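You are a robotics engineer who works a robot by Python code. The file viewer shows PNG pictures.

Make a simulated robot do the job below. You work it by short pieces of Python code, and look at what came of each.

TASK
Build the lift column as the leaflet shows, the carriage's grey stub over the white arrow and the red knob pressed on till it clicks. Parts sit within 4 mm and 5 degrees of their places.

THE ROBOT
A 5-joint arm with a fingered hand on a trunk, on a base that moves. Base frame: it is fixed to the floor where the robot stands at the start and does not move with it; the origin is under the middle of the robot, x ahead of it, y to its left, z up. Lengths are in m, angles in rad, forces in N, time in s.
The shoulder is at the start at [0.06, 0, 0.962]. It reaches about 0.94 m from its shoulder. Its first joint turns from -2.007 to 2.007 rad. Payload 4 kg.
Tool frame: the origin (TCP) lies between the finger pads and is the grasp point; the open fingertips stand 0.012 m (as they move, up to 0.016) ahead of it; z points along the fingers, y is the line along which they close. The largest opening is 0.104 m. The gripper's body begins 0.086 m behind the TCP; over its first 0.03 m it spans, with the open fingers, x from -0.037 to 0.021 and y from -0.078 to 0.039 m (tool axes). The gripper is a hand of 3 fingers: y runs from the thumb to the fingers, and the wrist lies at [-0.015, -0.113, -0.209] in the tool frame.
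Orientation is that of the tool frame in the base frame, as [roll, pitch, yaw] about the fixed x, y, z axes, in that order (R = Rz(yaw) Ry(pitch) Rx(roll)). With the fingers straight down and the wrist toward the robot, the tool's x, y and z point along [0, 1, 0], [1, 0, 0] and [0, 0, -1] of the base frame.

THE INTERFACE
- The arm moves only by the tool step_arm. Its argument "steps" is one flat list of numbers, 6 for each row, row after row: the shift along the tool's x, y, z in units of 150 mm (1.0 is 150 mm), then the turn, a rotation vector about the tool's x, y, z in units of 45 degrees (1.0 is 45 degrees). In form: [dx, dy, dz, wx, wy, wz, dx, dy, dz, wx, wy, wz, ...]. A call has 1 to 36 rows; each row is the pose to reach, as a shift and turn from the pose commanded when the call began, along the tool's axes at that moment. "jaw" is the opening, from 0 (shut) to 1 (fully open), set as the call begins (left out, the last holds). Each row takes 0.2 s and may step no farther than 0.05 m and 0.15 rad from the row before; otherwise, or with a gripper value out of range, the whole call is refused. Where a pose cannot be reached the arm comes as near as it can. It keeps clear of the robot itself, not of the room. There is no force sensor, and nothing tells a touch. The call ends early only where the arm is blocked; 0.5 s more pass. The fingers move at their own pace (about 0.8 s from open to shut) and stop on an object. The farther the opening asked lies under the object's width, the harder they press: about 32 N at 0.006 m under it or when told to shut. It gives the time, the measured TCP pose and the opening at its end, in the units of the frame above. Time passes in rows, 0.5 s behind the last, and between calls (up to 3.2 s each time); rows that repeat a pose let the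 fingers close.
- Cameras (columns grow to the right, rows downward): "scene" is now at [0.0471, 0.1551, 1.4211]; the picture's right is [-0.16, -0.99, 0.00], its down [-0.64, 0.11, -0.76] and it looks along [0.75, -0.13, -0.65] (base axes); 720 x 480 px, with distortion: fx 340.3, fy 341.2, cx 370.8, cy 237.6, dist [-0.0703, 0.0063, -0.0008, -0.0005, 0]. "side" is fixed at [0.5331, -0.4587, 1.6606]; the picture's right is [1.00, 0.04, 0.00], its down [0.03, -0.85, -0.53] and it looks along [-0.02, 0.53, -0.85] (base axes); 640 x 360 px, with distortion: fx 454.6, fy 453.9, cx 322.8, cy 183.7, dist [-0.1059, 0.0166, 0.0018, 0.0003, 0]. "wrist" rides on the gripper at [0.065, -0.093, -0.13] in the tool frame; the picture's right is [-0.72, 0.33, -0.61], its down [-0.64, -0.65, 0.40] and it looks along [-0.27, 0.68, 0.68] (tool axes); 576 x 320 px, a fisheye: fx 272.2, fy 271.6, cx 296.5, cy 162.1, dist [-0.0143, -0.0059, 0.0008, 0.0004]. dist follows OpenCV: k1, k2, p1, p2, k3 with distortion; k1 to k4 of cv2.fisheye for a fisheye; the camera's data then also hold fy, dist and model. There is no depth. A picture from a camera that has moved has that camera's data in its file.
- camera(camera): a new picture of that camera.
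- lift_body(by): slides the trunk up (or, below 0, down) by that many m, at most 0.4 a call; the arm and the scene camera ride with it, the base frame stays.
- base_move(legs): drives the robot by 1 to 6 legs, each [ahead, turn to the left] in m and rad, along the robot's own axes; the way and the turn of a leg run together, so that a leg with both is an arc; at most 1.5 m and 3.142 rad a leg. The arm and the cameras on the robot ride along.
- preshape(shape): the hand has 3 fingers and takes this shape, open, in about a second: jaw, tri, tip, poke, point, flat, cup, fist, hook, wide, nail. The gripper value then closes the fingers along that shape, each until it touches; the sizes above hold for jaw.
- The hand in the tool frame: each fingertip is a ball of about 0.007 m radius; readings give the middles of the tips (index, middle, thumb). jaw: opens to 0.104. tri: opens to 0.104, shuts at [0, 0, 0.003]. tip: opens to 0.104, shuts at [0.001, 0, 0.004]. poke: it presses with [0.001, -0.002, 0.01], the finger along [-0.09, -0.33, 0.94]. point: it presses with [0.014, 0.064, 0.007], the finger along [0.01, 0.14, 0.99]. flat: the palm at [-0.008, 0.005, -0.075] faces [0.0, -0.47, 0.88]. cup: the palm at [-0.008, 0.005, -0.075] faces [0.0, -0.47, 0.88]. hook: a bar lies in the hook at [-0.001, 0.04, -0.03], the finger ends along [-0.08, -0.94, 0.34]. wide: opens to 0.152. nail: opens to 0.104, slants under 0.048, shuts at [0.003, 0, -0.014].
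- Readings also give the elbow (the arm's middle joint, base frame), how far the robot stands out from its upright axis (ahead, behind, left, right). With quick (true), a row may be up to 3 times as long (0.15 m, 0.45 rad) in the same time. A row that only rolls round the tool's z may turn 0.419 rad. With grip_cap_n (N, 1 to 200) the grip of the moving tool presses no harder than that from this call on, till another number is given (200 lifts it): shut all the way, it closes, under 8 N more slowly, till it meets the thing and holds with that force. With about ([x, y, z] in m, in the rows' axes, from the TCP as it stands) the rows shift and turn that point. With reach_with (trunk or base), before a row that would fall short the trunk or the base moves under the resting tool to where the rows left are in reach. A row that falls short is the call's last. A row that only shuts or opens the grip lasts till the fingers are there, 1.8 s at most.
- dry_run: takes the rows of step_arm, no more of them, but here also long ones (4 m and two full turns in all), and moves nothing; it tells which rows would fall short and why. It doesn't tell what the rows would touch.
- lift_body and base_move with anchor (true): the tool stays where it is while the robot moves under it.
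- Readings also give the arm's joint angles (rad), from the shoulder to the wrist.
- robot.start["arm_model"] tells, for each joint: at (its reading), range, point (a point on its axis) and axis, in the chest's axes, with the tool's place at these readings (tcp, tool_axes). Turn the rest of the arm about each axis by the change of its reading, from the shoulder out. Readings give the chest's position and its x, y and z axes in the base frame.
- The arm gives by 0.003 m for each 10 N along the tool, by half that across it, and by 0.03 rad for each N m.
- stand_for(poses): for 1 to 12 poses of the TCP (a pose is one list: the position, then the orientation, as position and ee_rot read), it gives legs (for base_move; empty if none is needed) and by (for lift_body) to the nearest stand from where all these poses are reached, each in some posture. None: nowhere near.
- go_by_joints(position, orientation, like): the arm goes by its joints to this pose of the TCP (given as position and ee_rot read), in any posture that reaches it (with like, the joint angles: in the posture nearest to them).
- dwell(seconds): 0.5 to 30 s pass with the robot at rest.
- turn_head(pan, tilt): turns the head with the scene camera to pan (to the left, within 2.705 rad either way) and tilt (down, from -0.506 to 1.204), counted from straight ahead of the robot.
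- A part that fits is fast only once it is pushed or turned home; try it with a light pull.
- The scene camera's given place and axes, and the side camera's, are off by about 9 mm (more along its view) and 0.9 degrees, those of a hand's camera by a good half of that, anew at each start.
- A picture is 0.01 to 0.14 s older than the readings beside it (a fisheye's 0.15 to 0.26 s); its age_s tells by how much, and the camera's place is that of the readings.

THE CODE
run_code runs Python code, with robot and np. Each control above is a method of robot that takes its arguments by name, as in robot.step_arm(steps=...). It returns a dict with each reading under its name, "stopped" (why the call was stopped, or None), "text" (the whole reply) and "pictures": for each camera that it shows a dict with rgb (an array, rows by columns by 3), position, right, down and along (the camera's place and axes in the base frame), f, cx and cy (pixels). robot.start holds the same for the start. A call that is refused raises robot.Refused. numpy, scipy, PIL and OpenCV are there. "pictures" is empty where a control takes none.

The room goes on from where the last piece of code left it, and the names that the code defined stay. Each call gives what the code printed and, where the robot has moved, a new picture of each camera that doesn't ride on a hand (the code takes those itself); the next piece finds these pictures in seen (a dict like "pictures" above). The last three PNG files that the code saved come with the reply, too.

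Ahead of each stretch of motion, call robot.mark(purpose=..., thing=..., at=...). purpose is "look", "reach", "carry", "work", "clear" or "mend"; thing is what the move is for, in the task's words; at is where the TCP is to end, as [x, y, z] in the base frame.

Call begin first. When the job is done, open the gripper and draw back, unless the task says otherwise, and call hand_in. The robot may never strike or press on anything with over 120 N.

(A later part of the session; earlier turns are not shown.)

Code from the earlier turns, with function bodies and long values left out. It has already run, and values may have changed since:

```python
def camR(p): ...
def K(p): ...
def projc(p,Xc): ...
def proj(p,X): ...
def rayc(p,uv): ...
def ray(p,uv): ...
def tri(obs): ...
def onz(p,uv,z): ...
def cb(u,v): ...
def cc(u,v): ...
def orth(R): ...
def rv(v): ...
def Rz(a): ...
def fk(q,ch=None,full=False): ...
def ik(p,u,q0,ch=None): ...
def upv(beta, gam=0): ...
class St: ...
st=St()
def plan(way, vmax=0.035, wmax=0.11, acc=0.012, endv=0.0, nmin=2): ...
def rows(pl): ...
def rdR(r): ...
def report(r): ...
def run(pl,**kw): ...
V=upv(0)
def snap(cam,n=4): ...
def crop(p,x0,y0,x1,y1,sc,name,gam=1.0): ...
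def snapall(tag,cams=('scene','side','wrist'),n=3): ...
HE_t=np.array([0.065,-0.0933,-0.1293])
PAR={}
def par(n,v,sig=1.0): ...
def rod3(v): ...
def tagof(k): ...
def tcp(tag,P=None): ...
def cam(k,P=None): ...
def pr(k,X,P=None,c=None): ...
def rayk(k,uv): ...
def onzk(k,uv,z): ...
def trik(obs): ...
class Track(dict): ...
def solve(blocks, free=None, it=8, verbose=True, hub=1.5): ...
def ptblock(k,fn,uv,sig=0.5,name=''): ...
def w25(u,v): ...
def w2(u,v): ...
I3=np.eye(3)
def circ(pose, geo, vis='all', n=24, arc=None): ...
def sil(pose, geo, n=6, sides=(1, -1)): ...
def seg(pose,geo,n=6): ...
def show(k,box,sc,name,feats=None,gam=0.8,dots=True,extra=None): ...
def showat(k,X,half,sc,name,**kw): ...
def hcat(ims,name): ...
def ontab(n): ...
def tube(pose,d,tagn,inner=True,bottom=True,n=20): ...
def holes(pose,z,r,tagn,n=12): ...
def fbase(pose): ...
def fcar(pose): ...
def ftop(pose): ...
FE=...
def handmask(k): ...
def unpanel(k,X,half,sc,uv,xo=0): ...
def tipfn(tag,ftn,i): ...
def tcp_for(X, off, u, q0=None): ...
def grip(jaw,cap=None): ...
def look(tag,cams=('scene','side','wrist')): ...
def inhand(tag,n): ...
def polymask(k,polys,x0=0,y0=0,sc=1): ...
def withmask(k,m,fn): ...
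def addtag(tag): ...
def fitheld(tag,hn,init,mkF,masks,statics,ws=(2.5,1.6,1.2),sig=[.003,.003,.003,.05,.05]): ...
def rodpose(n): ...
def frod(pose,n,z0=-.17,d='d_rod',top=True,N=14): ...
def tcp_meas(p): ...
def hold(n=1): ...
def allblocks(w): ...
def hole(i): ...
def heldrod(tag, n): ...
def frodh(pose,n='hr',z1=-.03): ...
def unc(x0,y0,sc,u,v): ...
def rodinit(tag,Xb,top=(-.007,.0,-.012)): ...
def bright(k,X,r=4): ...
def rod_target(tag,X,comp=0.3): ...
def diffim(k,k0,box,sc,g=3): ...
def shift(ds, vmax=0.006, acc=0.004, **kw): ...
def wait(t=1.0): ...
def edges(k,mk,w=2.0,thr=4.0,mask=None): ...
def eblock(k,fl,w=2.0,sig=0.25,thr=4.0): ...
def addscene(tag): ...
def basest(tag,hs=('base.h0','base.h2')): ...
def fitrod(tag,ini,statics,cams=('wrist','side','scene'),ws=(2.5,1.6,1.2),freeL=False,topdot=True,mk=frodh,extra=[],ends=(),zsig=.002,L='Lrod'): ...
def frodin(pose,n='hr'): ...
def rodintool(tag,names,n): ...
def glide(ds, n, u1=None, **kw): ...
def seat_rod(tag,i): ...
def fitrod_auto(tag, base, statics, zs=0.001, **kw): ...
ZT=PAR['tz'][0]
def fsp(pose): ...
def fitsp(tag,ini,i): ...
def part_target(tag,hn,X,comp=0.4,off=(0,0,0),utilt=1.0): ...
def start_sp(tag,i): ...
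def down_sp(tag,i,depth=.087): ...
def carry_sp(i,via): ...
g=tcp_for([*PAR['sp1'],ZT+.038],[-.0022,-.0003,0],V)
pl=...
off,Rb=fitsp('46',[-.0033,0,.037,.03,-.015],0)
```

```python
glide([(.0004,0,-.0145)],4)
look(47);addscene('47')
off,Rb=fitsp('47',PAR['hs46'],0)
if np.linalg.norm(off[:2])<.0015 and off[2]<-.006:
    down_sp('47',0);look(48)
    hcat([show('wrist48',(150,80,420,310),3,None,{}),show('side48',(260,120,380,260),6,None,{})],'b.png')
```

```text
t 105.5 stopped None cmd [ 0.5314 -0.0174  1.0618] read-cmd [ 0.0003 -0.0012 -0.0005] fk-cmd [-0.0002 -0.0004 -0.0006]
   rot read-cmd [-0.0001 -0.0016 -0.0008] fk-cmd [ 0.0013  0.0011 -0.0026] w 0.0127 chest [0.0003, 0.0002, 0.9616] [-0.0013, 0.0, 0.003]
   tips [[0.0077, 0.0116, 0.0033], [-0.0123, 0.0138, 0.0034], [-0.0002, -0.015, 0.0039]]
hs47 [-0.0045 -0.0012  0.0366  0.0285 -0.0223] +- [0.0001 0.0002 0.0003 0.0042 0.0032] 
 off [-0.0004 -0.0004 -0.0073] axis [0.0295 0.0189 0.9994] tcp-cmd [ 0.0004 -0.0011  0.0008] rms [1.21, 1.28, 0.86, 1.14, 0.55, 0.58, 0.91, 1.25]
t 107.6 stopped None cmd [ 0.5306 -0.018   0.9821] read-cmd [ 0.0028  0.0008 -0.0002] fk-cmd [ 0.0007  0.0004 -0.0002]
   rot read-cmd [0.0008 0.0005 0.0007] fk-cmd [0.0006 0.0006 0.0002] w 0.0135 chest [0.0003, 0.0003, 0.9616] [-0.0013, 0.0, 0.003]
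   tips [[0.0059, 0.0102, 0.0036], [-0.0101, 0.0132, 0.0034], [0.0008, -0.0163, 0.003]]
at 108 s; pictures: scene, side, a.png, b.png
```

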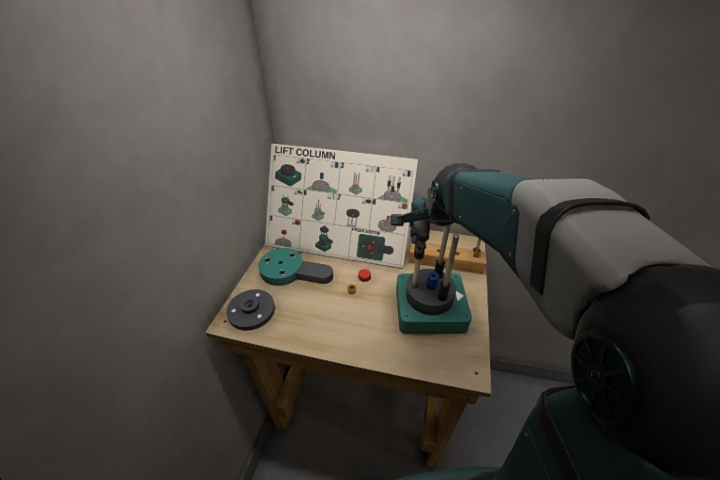

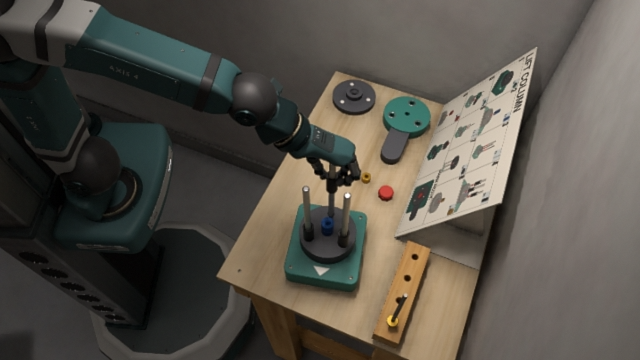

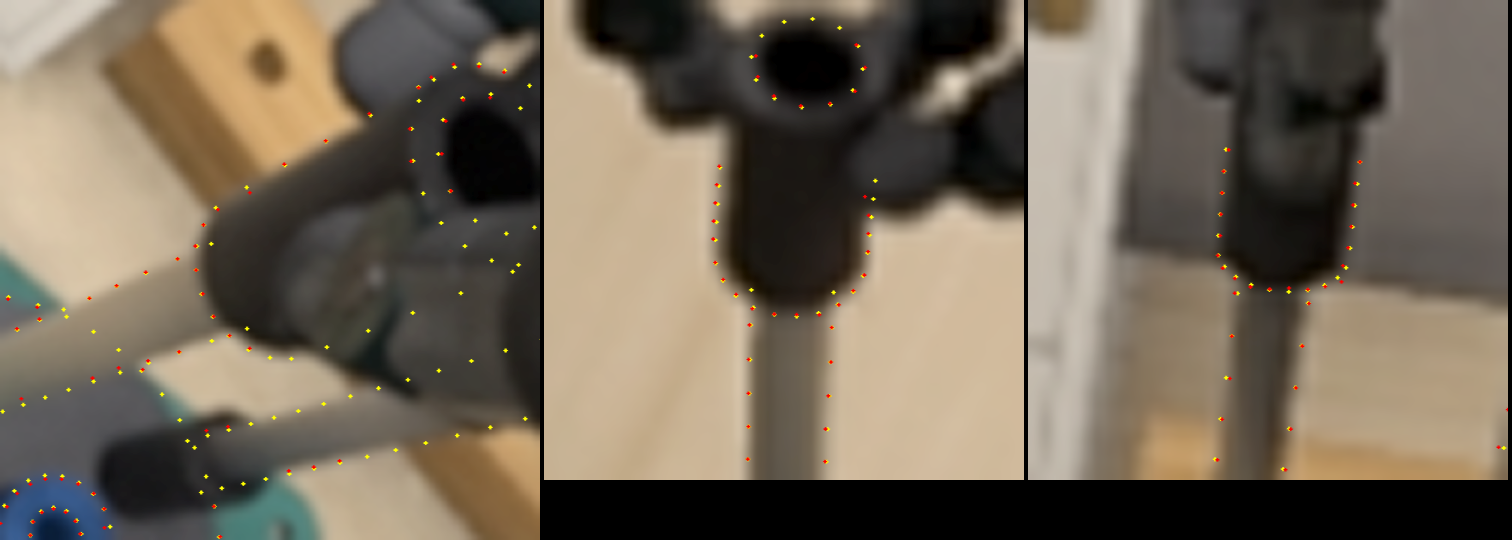

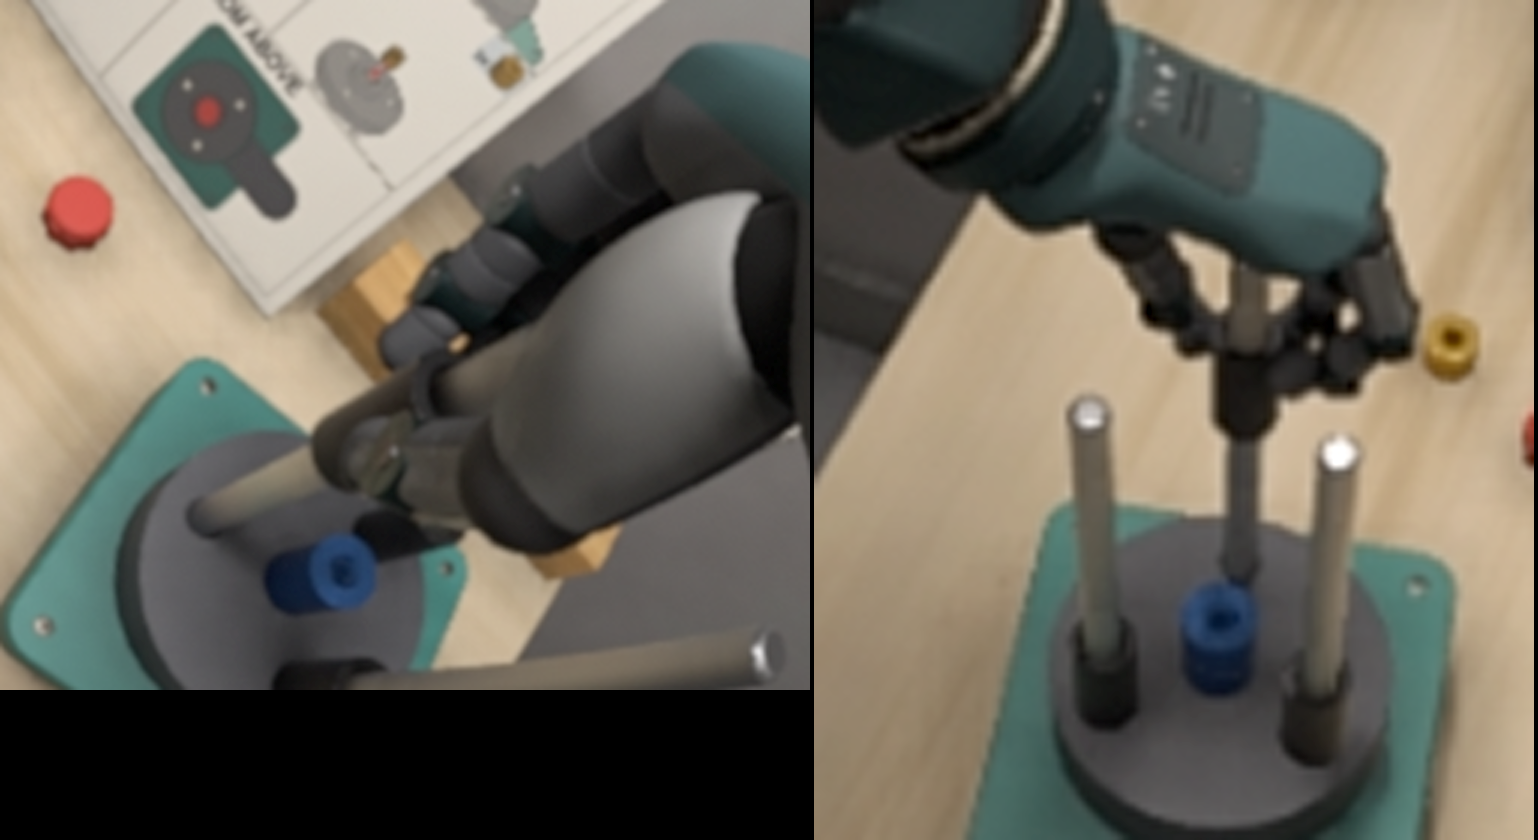

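```python
print(st.r['stands out'],st.r['elbow'],[l[2]['stands out'] for l in st.log[:3]])
e1=np.array([np.cos(-.354),np.sin(-.354),0]);e2=np.array([-e1[1],e1[0],0])
def EE(X): return np.round([X@e1,X@e2,X[2]],3)
for n,k,uv,z in(('tab FR','scene0',(491,394),ZT),('tab FR','side2',(219,276),ZT),('tab FL','scene0',(206,332),ZT),('tab BR','scene0',(485,237),ZT),
   ('leg FR foot','scene0',(433,468),0),('leg FL foot','scene0',(280,428),0),
   ('left wall','scene0',(270,432),0),('left wall','scene0',(250,478),0),('back wall','scene0',(497,372),0),('back wall','scene0',(700,403),0),('left wall','wrist45',w25(150,541),0),('left wall','wrist2',w25(100,482),0),('back wall','wrist0',w2(400,513),0),('back wall','wrist0',w2(800,630),0),('left wall','side2',(230,170),0)):
    X=onzk(k,uv,z);print(n,X,EE(X))
# leaflet's lower edge
par('leaf',[.6731,-.0315,.8172,.3585,.765],[.003,.01,.003,.01,.003])
idp=lambda P:(np.zeros(3),I3)
FE['leaf']={'leaf.b':seg(idp,lambda P:([P['leaf'][0],P['leaf'][1],P['leaf'][4]],[P['leaf'][2],P['leaf'][3],P['leaf'][4]]),40)}
show('wrist2',(220,0,420,160),6,'a.png',FE['leaf']);show('side2',(370,80,470,250),6,'b.png',FE['leaf'])
show('side2',(0,120,330,360),4,'c.png',{},gam=.5)
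```

```text
[0.583, 0.286, 0.326, 0.326] [0.0745, -0.0028, 1.3028] [[0.569, 0.286, 0.326, 0.326], [0.568, 0.286, 0.326, 0.326], [0.566, 0.286, 0.326, 0.326]]
tab FR [ 0.2917 -0.1361  0.7596] [ 0.321 -0.027  0.76 ]
tab FR [ 0.2999 -0.1356  0.7596] [ 0.328 -0.023  0.76 ]
tab FL [0.5297 0.4777 0.7596] [0.331 0.632 0.76 ]
tab BR [ 0.7709 -0.3212  0.7596] [ 0.834 -0.034  0.76 ]
leg FR foot [ 0.3535 -0.1357  0.    ] [ 0.379 -0.005  0.   ]
leg FL foot [0.5816 0.4355 0.    ] [0.395 0.61  0.   ]
left wall [0.5708 0.4747 0.    ] [0.371 0.643 0.   ]
left wall [0.414  0.5396 0.    ] [0.201 0.65  0.   ]
back wall [ 0.6832 -0.5323  0.    ] [ 0.825 -0.262  0.   ]
back wall [ 0.3689 -1.3903  0.    ] [ 0.828 -1.176  0.   ]
left wall [0.3457 0.5626 0.    ] [0.129 0.648 0.   ]
left wall [0.3529 0.5694 0.    ] [0.134 0.656 0.   ]
back wall [ 0.6653 -0.6132  0.    ] [ 0.837 -0.345  0.   ]
back wall [ 0.0984 -2.0203  0.    ] [ 0.793 -1.861  0.   ]
left wall [0.0782 0.6284 0.    ] [-0.145  0.617  0.   ]
at 108 s; pictures: a.png, b.png, c.png
```

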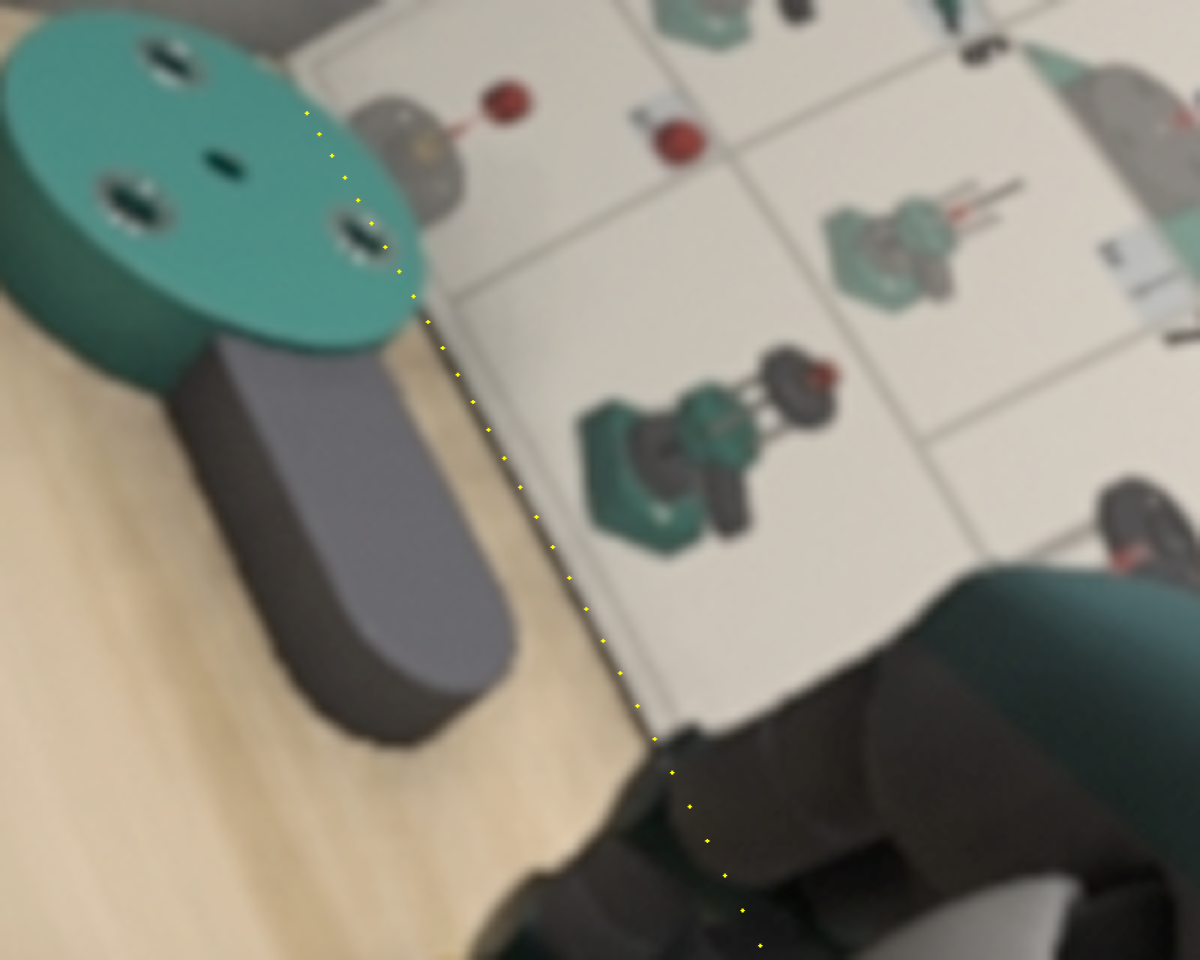

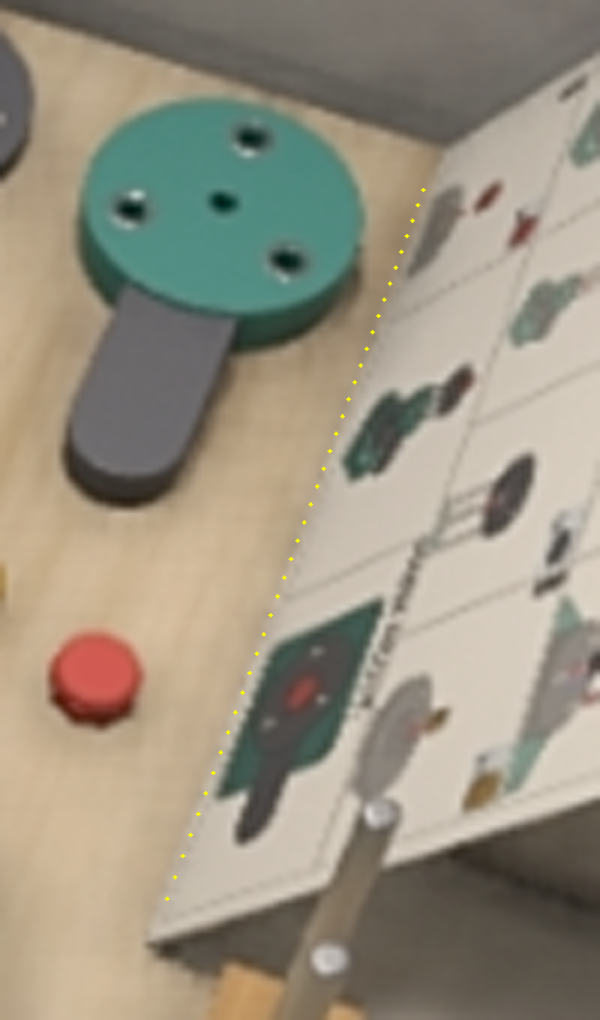

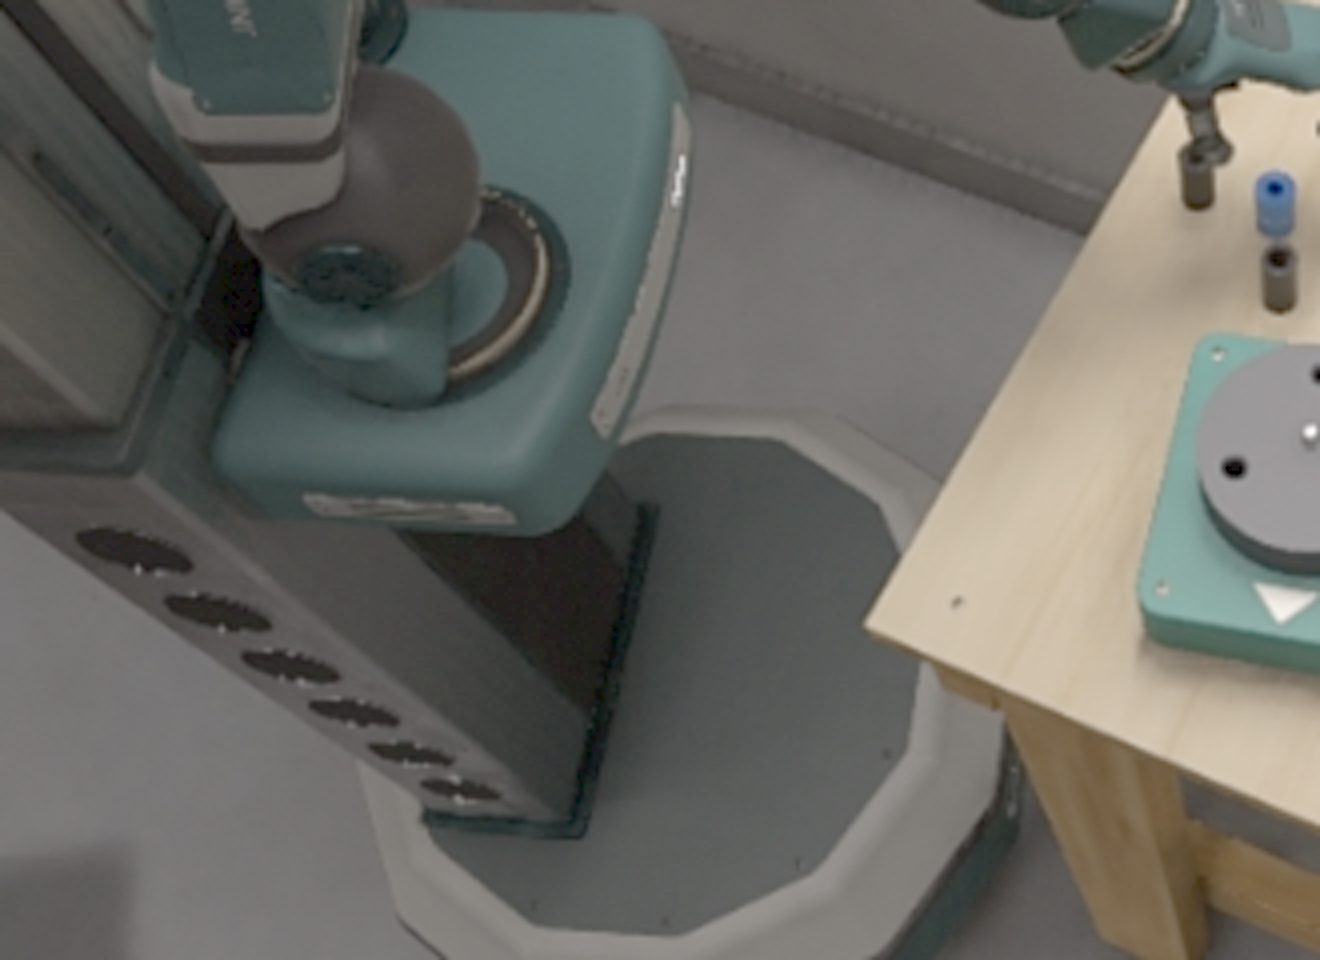

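```python
for w in(2,1.3):
    Bq=[b for k in('wrist1','wrist2','side2','scene0','wrist8') for b in eblock(k,FE['leaf'],w)]
    solve(Bq,free=['leaf'],it=3,verbose=False)
print(PAR['leaf'])
cx,cy,cyaw=PAR['car'];sv=np.array([np.cos(cyaw),np.sin(cyaw),0]);nv=np.array([-sv[1],sv[0],0]);CC=np.array([cx,cy,ZT])
a=np.r_[PAR['leaf'][:2],ZT];b=np.r_[PAR['leaf'][2:4],ZT];ln=np.cross(b-a,[0,0,1]);ln/=np.linalg.norm(ln)
print('leaflet edge from carriage centre',(a-CC)@ln,np.degrees(np.arctan2(ln[1],ln[0])),np.degrees(np.arctan2(nv[1],nv[0])))
for bd in(40,45,50,55):
    u=upv(np.radians(bd));q0=np.array([-.4,.6,1.6,-.3,-.8])
    best=None
    for r0 in(-.8,.8):
        q0[4]=r0;p=CC+sv*.018+[0,0,.019]
        q,e=ik(p,u,q0)
        if best is None or (e<1e-5 and abs(q[4])<abs(best[4])): best=q
    q=best;P_,R_,js=fk(q,full=True)
    print(bd,q,'closing line',np.degrees(np.arctan2(R_[1,1],R_[0,1])),'wrist',js[3],'elbow',js[2],'cam',P_+R_@HE_t)
```

```text
[ 0.6735 -0.0271  0.8195  0.3511  0.7649]
leaflet edge from carriage centre 0.08052078968181675 -21.111541832799475 -21.178695041802367
40 [-0.3668  0.7954  1.6318 -0.1982  0.9486] closing line -19.449505207449302 wrist [0.5538 0.1897 0.9291] elbow [0.3106 0.0963 1.1725] cam [0.6104 0.2893 0.9194]
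45 [-0.366   0.8014  1.6718 -0.3023  1.029 ] closing line -22.20703288745545 wrist [0.5445 0.1857 0.9158] elbow [0.3118 0.0965 1.1709] cam [0.6059 0.2828 0.916 ]
50 [-0.3656  0.8132  1.7057 -0.4091  1.1032] closing line -24.52162931321338 wrist [0.5357 0.1821 0.9014] elbow [0.3142 0.0973 1.1677] cam [0.6008 0.2763 0.9115]
55 [-0.3655  0.8311  1.7328 -0.5174  1.172 ] closing line -26.44468556664219 wrist [0.5277 0.179  0.8861] elbow [0.3176 0.0986 1.1628] cam [0.5954 0.2698 0.906 ]
at 108 s; pictures: none, as the robot has not moved
```

```python
UB=upv(np.radians(48))
P0=CC+sv*.045-nv*.012+[0,0,.095]
robot.mark(purpose='clear',thing='spacer',at=[st.p[0],st.p[1],1.06])
pl=hold(2)+plan([([st.p[0],st.p[1],1.046],V),([.55,.04,1.07],V),([.60,.16,1.03],upv(np.radians(14))),([.665,.25,.92],upv(np.radians(40))),(P0,UB)],vmax=.04,wmax=.13)
print(len(pl),robot.dry_run(steps=rows(pl))['text'])
robot.mark(purpose='reach',thing='carriage',at=list(CC+sv*.018+[0,0,.019]))
run(pl,jaw=0.4)
st.r=robot.preshape(shape='wide');report(st.r)
look(49);addscene('49')
t,R=tcp('49');ft=t+np.array(st.r['fingertips'])@R.T
show('wrist49',(0,0,576,320),2.5,'a.png',{**FE['car'],**FE['leaf']},extra=ft)
hcat([showat(k,t+[0,0,.02],60,6,None,feats={},extra=ft) for k in('side49','scene49')],'b.png')
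show('side49',(290,150,370,260),6,'c.png',{})
```

```text
18 every row is in reach
fingertips at the last pose, as now bent (base frame): [[0.701, 0.271, 0.857], [0.699, 0.259, 0.845], [0.675, 0.278, 0.854]]
t 112.5 stopped None cmd [0.6885 0.2688 0.8546] read-cmd [ 0.0028  0.0015 -0.0012] fk-cmd [ 0.0023 -0.0001 -0.0009]
   rot read-cmd [-0.0042  0.0046  0.0021] fk-cmd [-0.0028  0.0048 -0.0006] w 0.041 chest [0.0003, 0.0003, 0.9616] [-0.0013, 0.0, 0.003]
   tips [[0.0062, 0.0268, 0.0037], [-0.0105, 0.0273, 0.004], [0.0001, -0.0285, 0.0033]]
t 113.4 stopped None cmd [0.6885 0.2688 0.8546] read-cmd [ 0.0027  0.0013 -0.0011] fk-cmd [ 0.002  -0.0002 -0.0013]
   rot read-cmd [-0.0042  0.0046  0.0021] fk-cmd [-0.0043  0.0064 -0.    ] w 0.1469 chest [0.0003, 0.0003, 0.9616] [-0.0013, 0.0, 0.003]
   tips [[0.0061, 0.0802, -0.0131], [-0.0108, 0.0806, -0.0102], [-0.0002, -0.0822, -0.0136]]
at 113 s; pictures: scene, side, a.png, b.png, c.png
```

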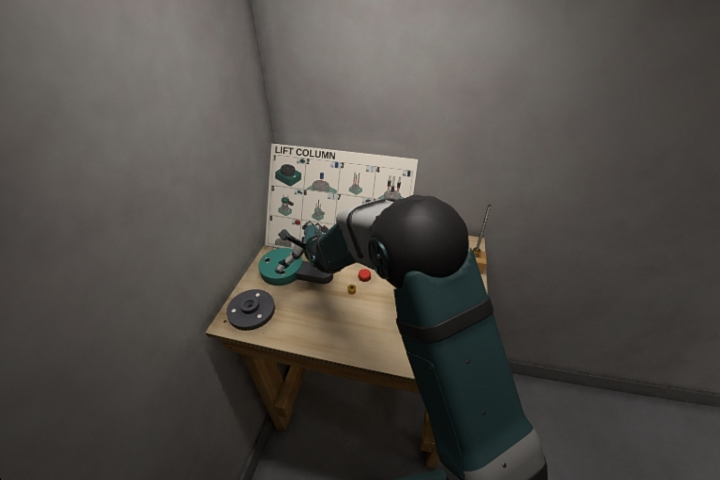

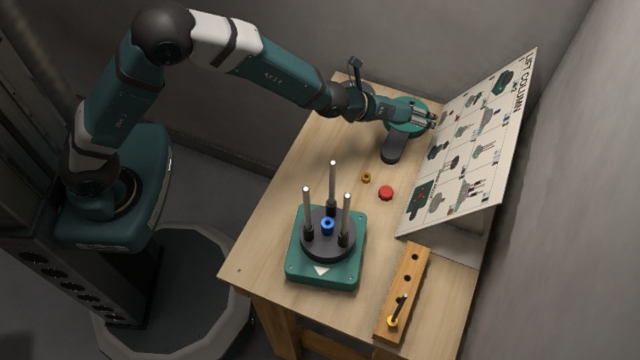

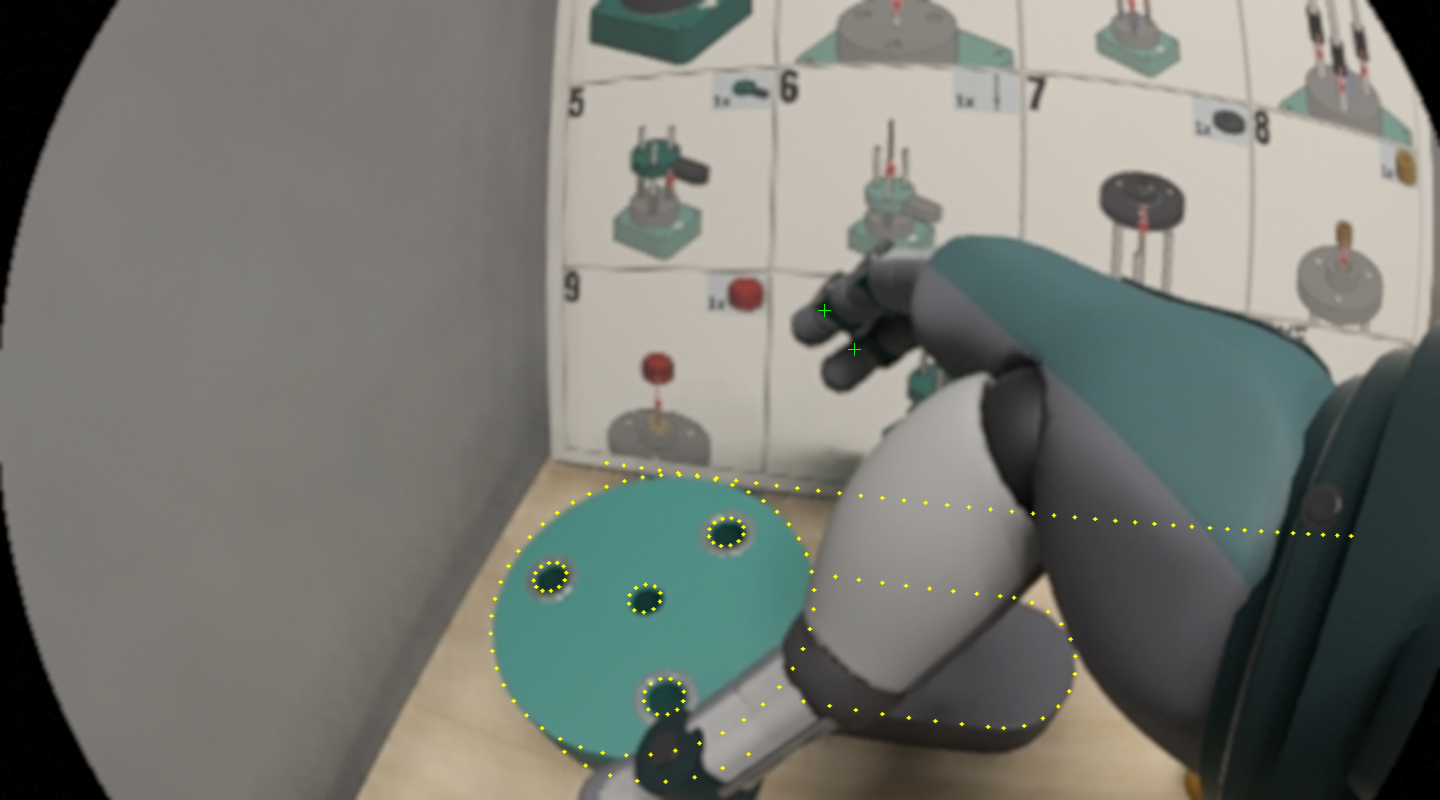

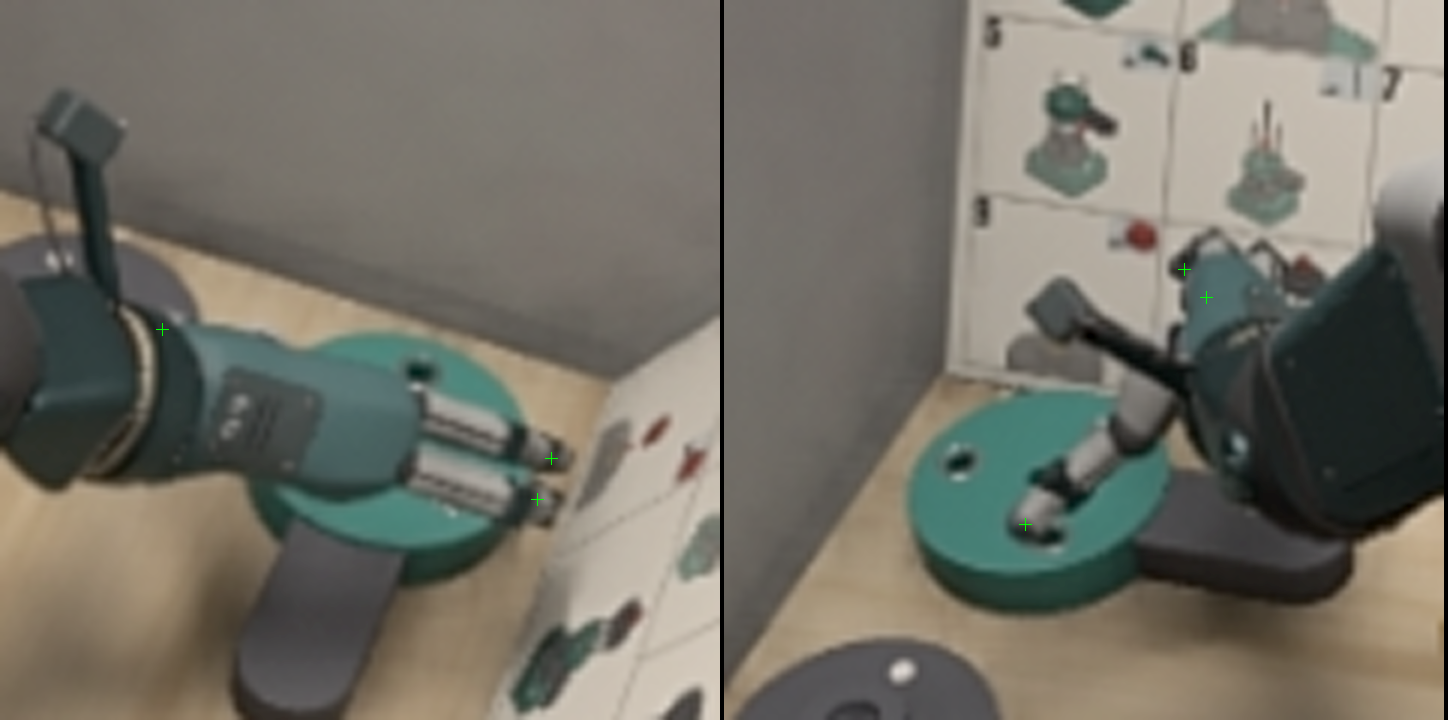

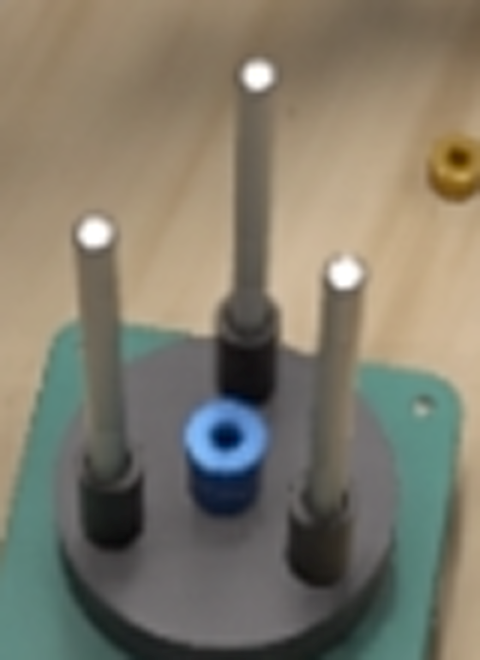

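```python
G=CC+sv*.0165-nv*.0015+[0,0,.0176]
run(plan([(CC+sv*.031-nv*.003+[0,0,.04],UB),(G,UB)],vmax=.018,acc=.006),jaw=.86)
wait(.5)
look(50);addscene('50')
t,R=tcp('50');ft=t+np.array(st.r['fingertips'])@R.T
print([np.round([(f-CC)@sv,(f-CC)@nv,(f-CC)[2]],4) for f in ft])
show('wrist50',(100,60,500,320),3.5,'a.png',{**FE['car'],**FE['leaf']},extra=ft)
hcat([showat(k,t+[0,0,.02],50,7,None,feats={},extra=ft) for k in('side50','scene50')],'b.png')
```

```text
t 115.4 stopped None cmd [0.7086 0.2916 0.7772] read-cmd [ 0.0012 -0.0008  0.0006] fk-cmd [ 0.0009 -0.0002 -0.0003]
   rot read-cmd [ 0.0029  0.0035 -0.0012] fk-cmd [ 0.0036  0.0019 -0.0033] w 0.1302 chest [0.0003, 0.0003, 0.9616] [-0.0013, 0.0, 0.003]
   tips [[0.0054, 0.0719, -0.0045], [-0.0106, 0.0716, -0.0042], [-0.0003, -0.0734, -0.0062]]
[array([0.0193, 0.0712, 0.025 ]), array([0.0297, 0.0704, 0.0128]), array([ 0.0181, -0.0742,  0.0222])]
at 116 s; pictures: scene, side, a.png, b.png
```

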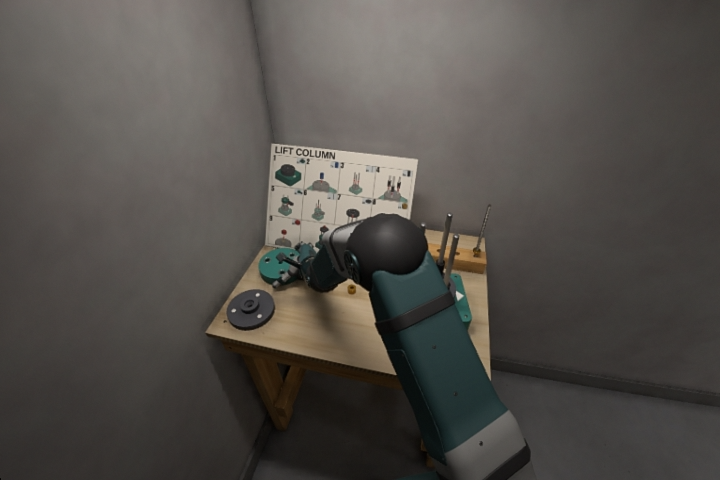

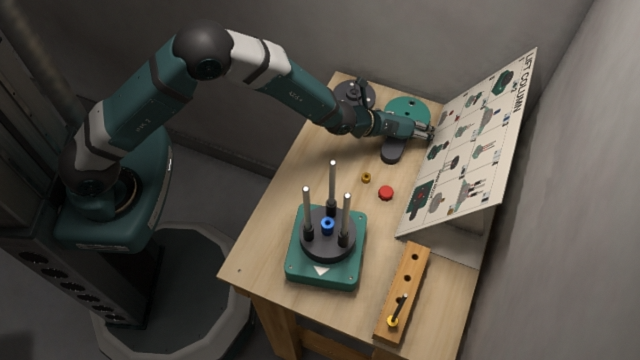

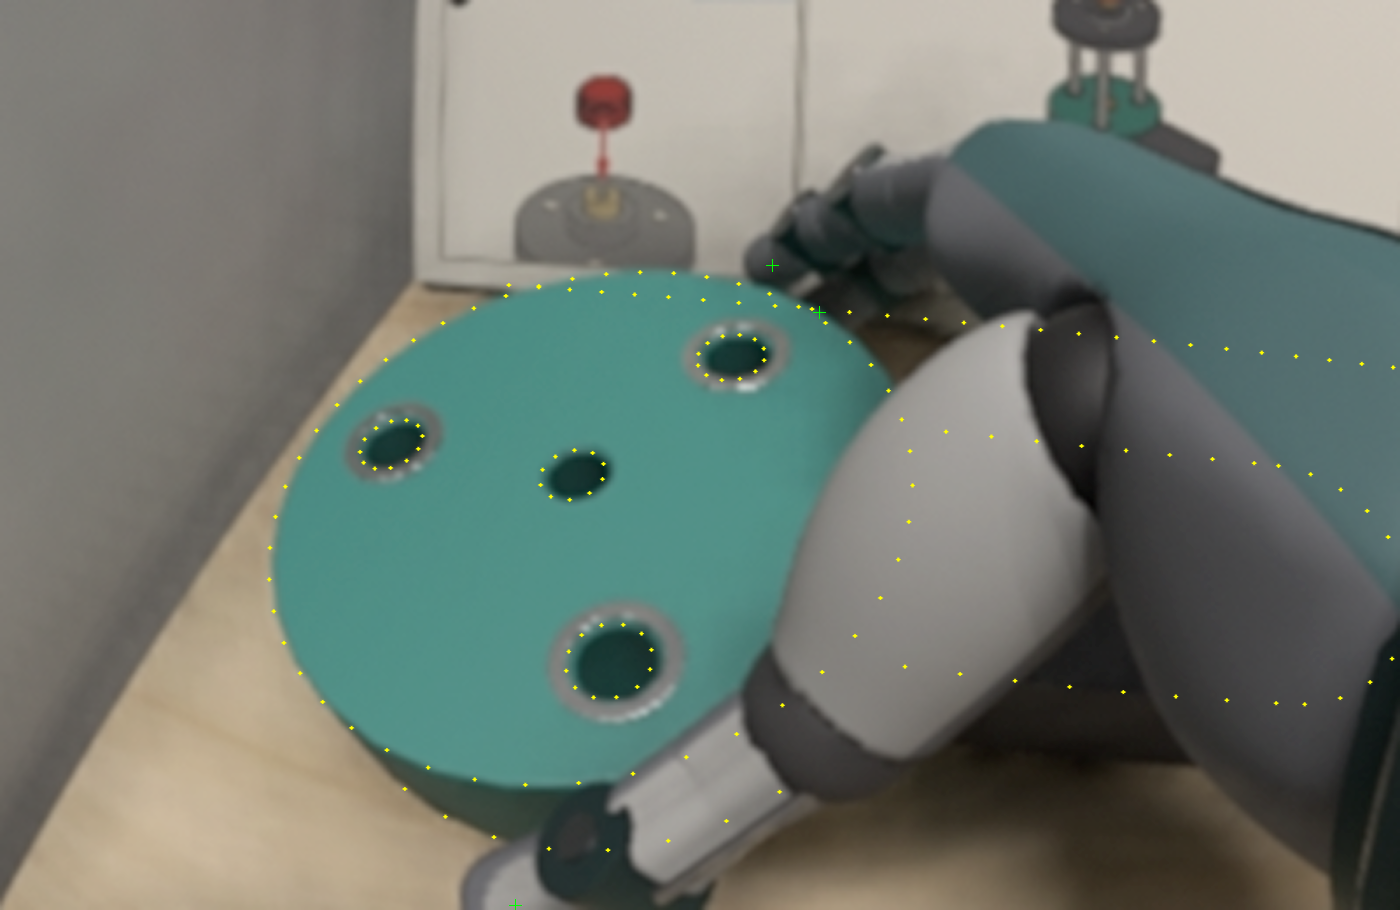

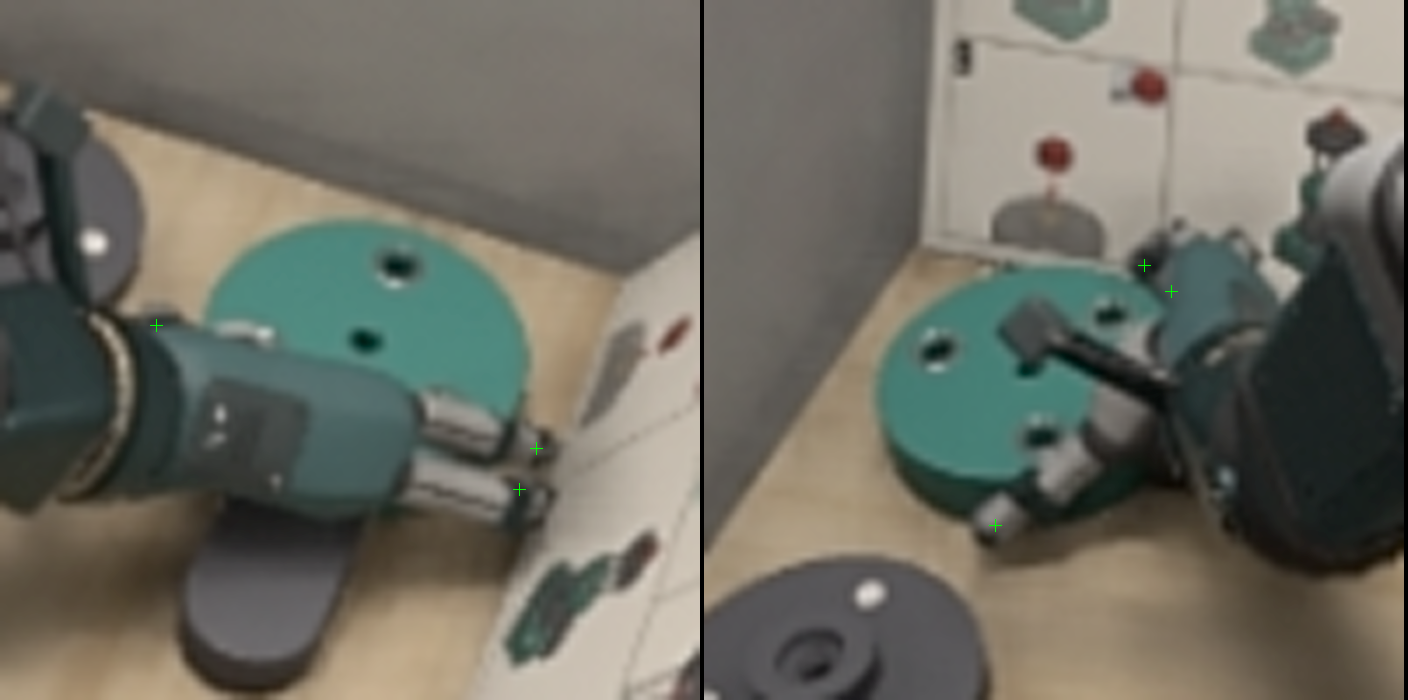

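```python
grip(0,28)
look(51)
robot.mark(purpose='carry',thing='carriage',at=[.525,-.08,.91])
shift([(-.003,0.001,.02)],vmax=.008,acc=.004)
wait(.5)
look(52);addscene('52')
hcat([show(k,(150,100,420,320),2.8,None,{}) for k in('wrist51','wrist52')],'a.png')
hcat([showat(k,t+[0,0,.02],50,7,None,feats={}) for k in('side52','scene52')],'b.png')
```

```text
t 117.4 stopped None cmd [0.7086 0.2916 0.7772] read-cmd [ 0.0009 -0.0007  0.0003] fk-cmd [ 0.001  -0.0009 -0.0003]
   rot read-cmd [ 0.002  -0.0035 -0.0028] fk-cmd [ 0.0015 -0.0021 -0.0022] w 0.1149 chest [0.0001, 0.0002, 0.9617] [-0.0013, 0.0, 0.003]
   tips [[0.0062, 0.061, 0.0005], [-0.0105, 0.0579, 0.003], [-0.0005, -0.0664, -0.0028]]
t 118.7 stopped None cmd [0.7056 0.2926 0.7972] read-cmd [ 0.0014  0.0013 -0.0009] fk-cmd [ 0.0006  0.0006 -0.0004]
   rot read-cmd [ 0.003   0.0013 -0.0013] fk-cmd [ 0.0047  0.0013 -0.0027] w 0.0995 chest [0.0006, 0.0004, 0.9616] [-0.0013, 0.0, 0.003]
   tips [[0.0062, 0.0618, 0.0011], [-0.0107, 0.0595, 0.0034], [-0.0004, -0.06, 0.0016]]
at 119 s; pictures: scene, side, a.png, b.png
```

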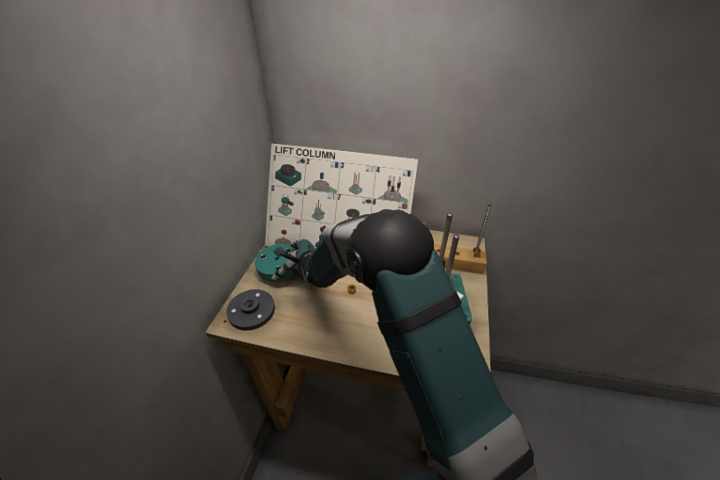

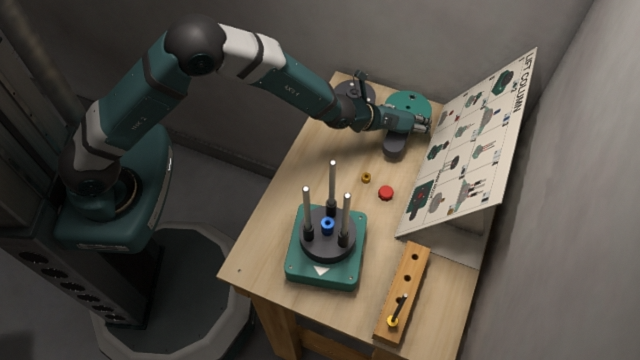

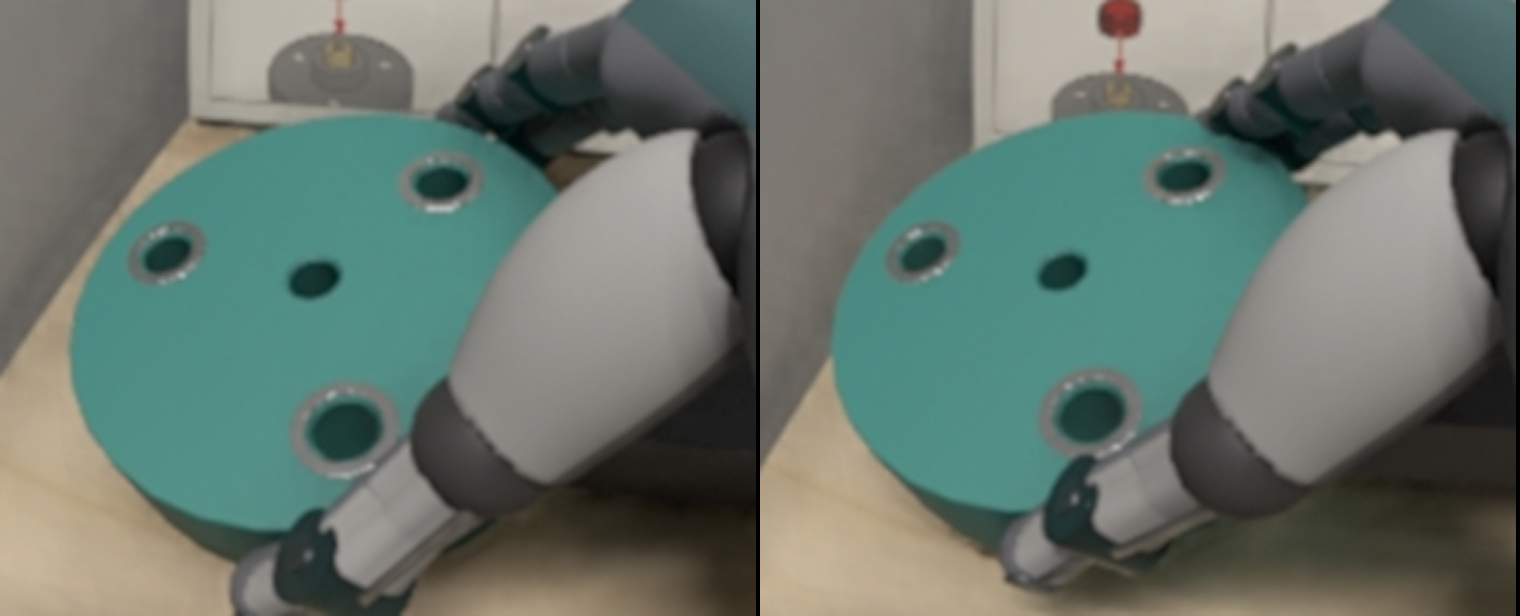

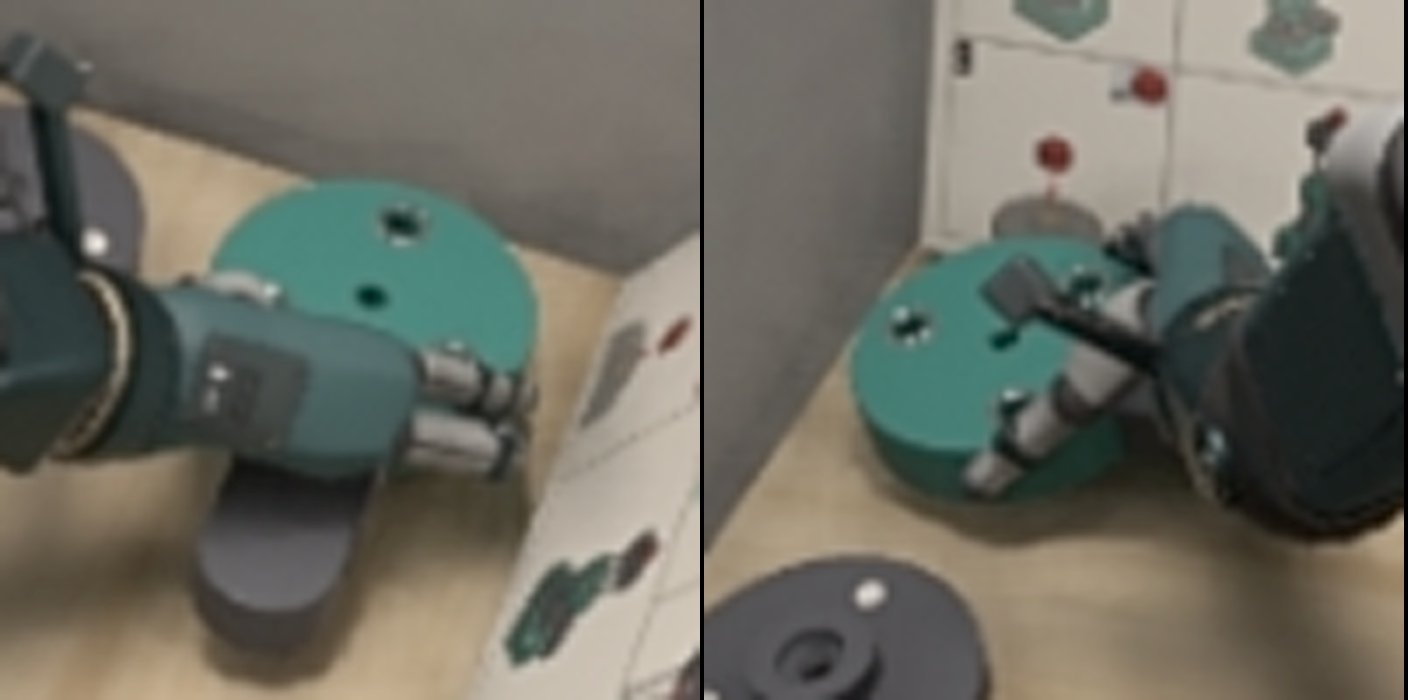

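```python
t50,R50=tcp('50');RNOM={'car':R50.T@Rz(cyaw)};c0=R50.T@(CC-t50)
def held(tag,n,kind):
    def f(P):
        t,R=tcp(tag,P);v=P[n];return t+R@v[:3],R@RNOM[kind]@rod3(v[3:6])
    return f
par('d_bush',[.0105],.002)
def fcarh(pose):
    F=fcar(pose);F.update({k.replace('.h','.b'):v for k,v in holes(pose,lambda P:P['d_car'][1]+.0003,lambda P:P['d_bush'][0],'car',16).items()})
    F['car.top']=circ(pose,lambda P:(0,0,P['d_car'][1],P['d_car'][0]),n=72)
    return F
mcar=polymask('wrist52',[[(985,600),(990,530),(1040,500),(1060,450),(1165,410),(1205,370),(1260,230),(1350,140),(1290,175),(1185,125),(1270,40),(1520,-100),(1900,300),(1900,700),(1000,700)]],150-760/2.8,100,2.8)
def fitcar(tag,ini,statics=(),cams={'wrist':None},ws=(4,2.5,1.5,1.2),free=(),mask=None,extra=[]):
    hn='hc'+tag;par(hn,ini,[.005]*3+[.08]*3);pose=held(tag,hn,'car');F=fcarh(pose)
    for w in ws:
        Bq=list(extra)
        for k,fl in statics: Bq+=eblock(k,fl,min(w,2.5))
        for c,sel in cams.items():
            k=c+tag
            if c=='wrist': Bq+=withmask(k,mcar if mask is None else mask,lambda:eblock(k,{a:b for a,b in F.items() if a.startswith(('car.top','car.c','car.h','car.b0','car.b1','car.b2'))},w))
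            else: Bq+=eblock(k,{a:F[a] for a in sel},min(w,2.))
        SD=solve(Bq,free=[hn,'tcp'+tag,'scene'+tag,'side'+tag]+list(free),it=4,verbose=False)
    t,R=pose(PAR);print(hn,PAR[hn],'+-',SD[hn],'\n  at',t,'axis',R[:,2],'yaw',np.degrees(np.arctan2(R[1,0],R[0,0])),'rms',[round(float(np.sqrt(np.mean(f(PAR)**2))),2) for n,f in Bq],[(n,PAR[n]) for n in free])
    return F,t,R
F,_,_=fitcar('50',np.r_[c0,0,0,0],free=['d_bush'],ws=(2.5,1.5))
F,_,_=fitcar('51',PAR['hc50'],ws=(7,4,2.5,1.5))
F,tc,Rc_=fitcar('52',PAR['hc51']+np.r_[RNOM['car']@[-.003,.001,0],0,0,0],ws=(7,4,2.5,1.5,1.2))
wait(1.0);report(st.r);look(53);addscene('53')
F,tc,Rc_=fitcar('53',PAR['hc52'])
show('wrist53',(150,100,420,320),4,'a.png')
hcat([showat(k,tc+[0,0,.02],50,7,None,feats=F) for k in('side53','scene53')],'b.png')
```

```text
hc50 [-0.0028 -0.0003  0.0229 -0.0014  0.0031  0.0033] +- [0.     0.0001 0.0002 0.0016 0.0015 0.0013] 
  at [0.7152 0.3054 0.7603] axis [ 0.0002 -0.0034  1.    ] yaw -110.98960096910082 rms [1.99] [('d_bush', array([0.0105]))]
hc51 [-0.0028 -0.0033  0.0241 -0.0049  0.0059  0.0101] +- [0.     0.0001 0.0002 0.0016 0.0015 0.0014] 
  at [0.7131 0.3068 0.7596] axis [-0.002  -0.0058  1.    ] yaw -110.55298260008306 rms [1.8] []
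hc52 [-0.0022  0.001   0.03    0.0072 -0.0275  0.021 ] +- [0.     0.0001 0.0002 0.0016 0.0016 0.0013] 
  at [0.7156 0.3124 0.775 ] axis [0.0027 0.0271 0.9996] yaw -109.75407989752613 rms [1.51] []
t 120.2 stopped None cmd [0.7056 0.2926 0.7972] read-cmd [ 0.0015  0.0013 -0.0009] fk-cmd [ 0.0006  0.0006 -0.0004]
   rot read-cmd [ 0.003   0.0013 -0.0013] fk-cmd [ 0.0047  0.0013 -0.0027] w 0.0989 chest [0.0005, 0.0004, 0.9616] [-0.0013, 0.0, 0.003]
   tips [[0.0062, 0.0607, 0.0016], [-0.0104, 0.0589, 0.0037], [-0.0013, -0.0606, 0.0001]]
hc53 [-0.0026  0.0007  0.0299  0.0099 -0.0328  0.0265] +- [0.     0.0001 0.0002 0.0016 0.0015 0.0012] 
  at [0.7151 0.3121 0.7748] axis [0.0018 0.033  0.9995] yaw -109.4386619067737 rms [1.48] []
at 120 s; pictures: scene, side, a.png, b.png
```

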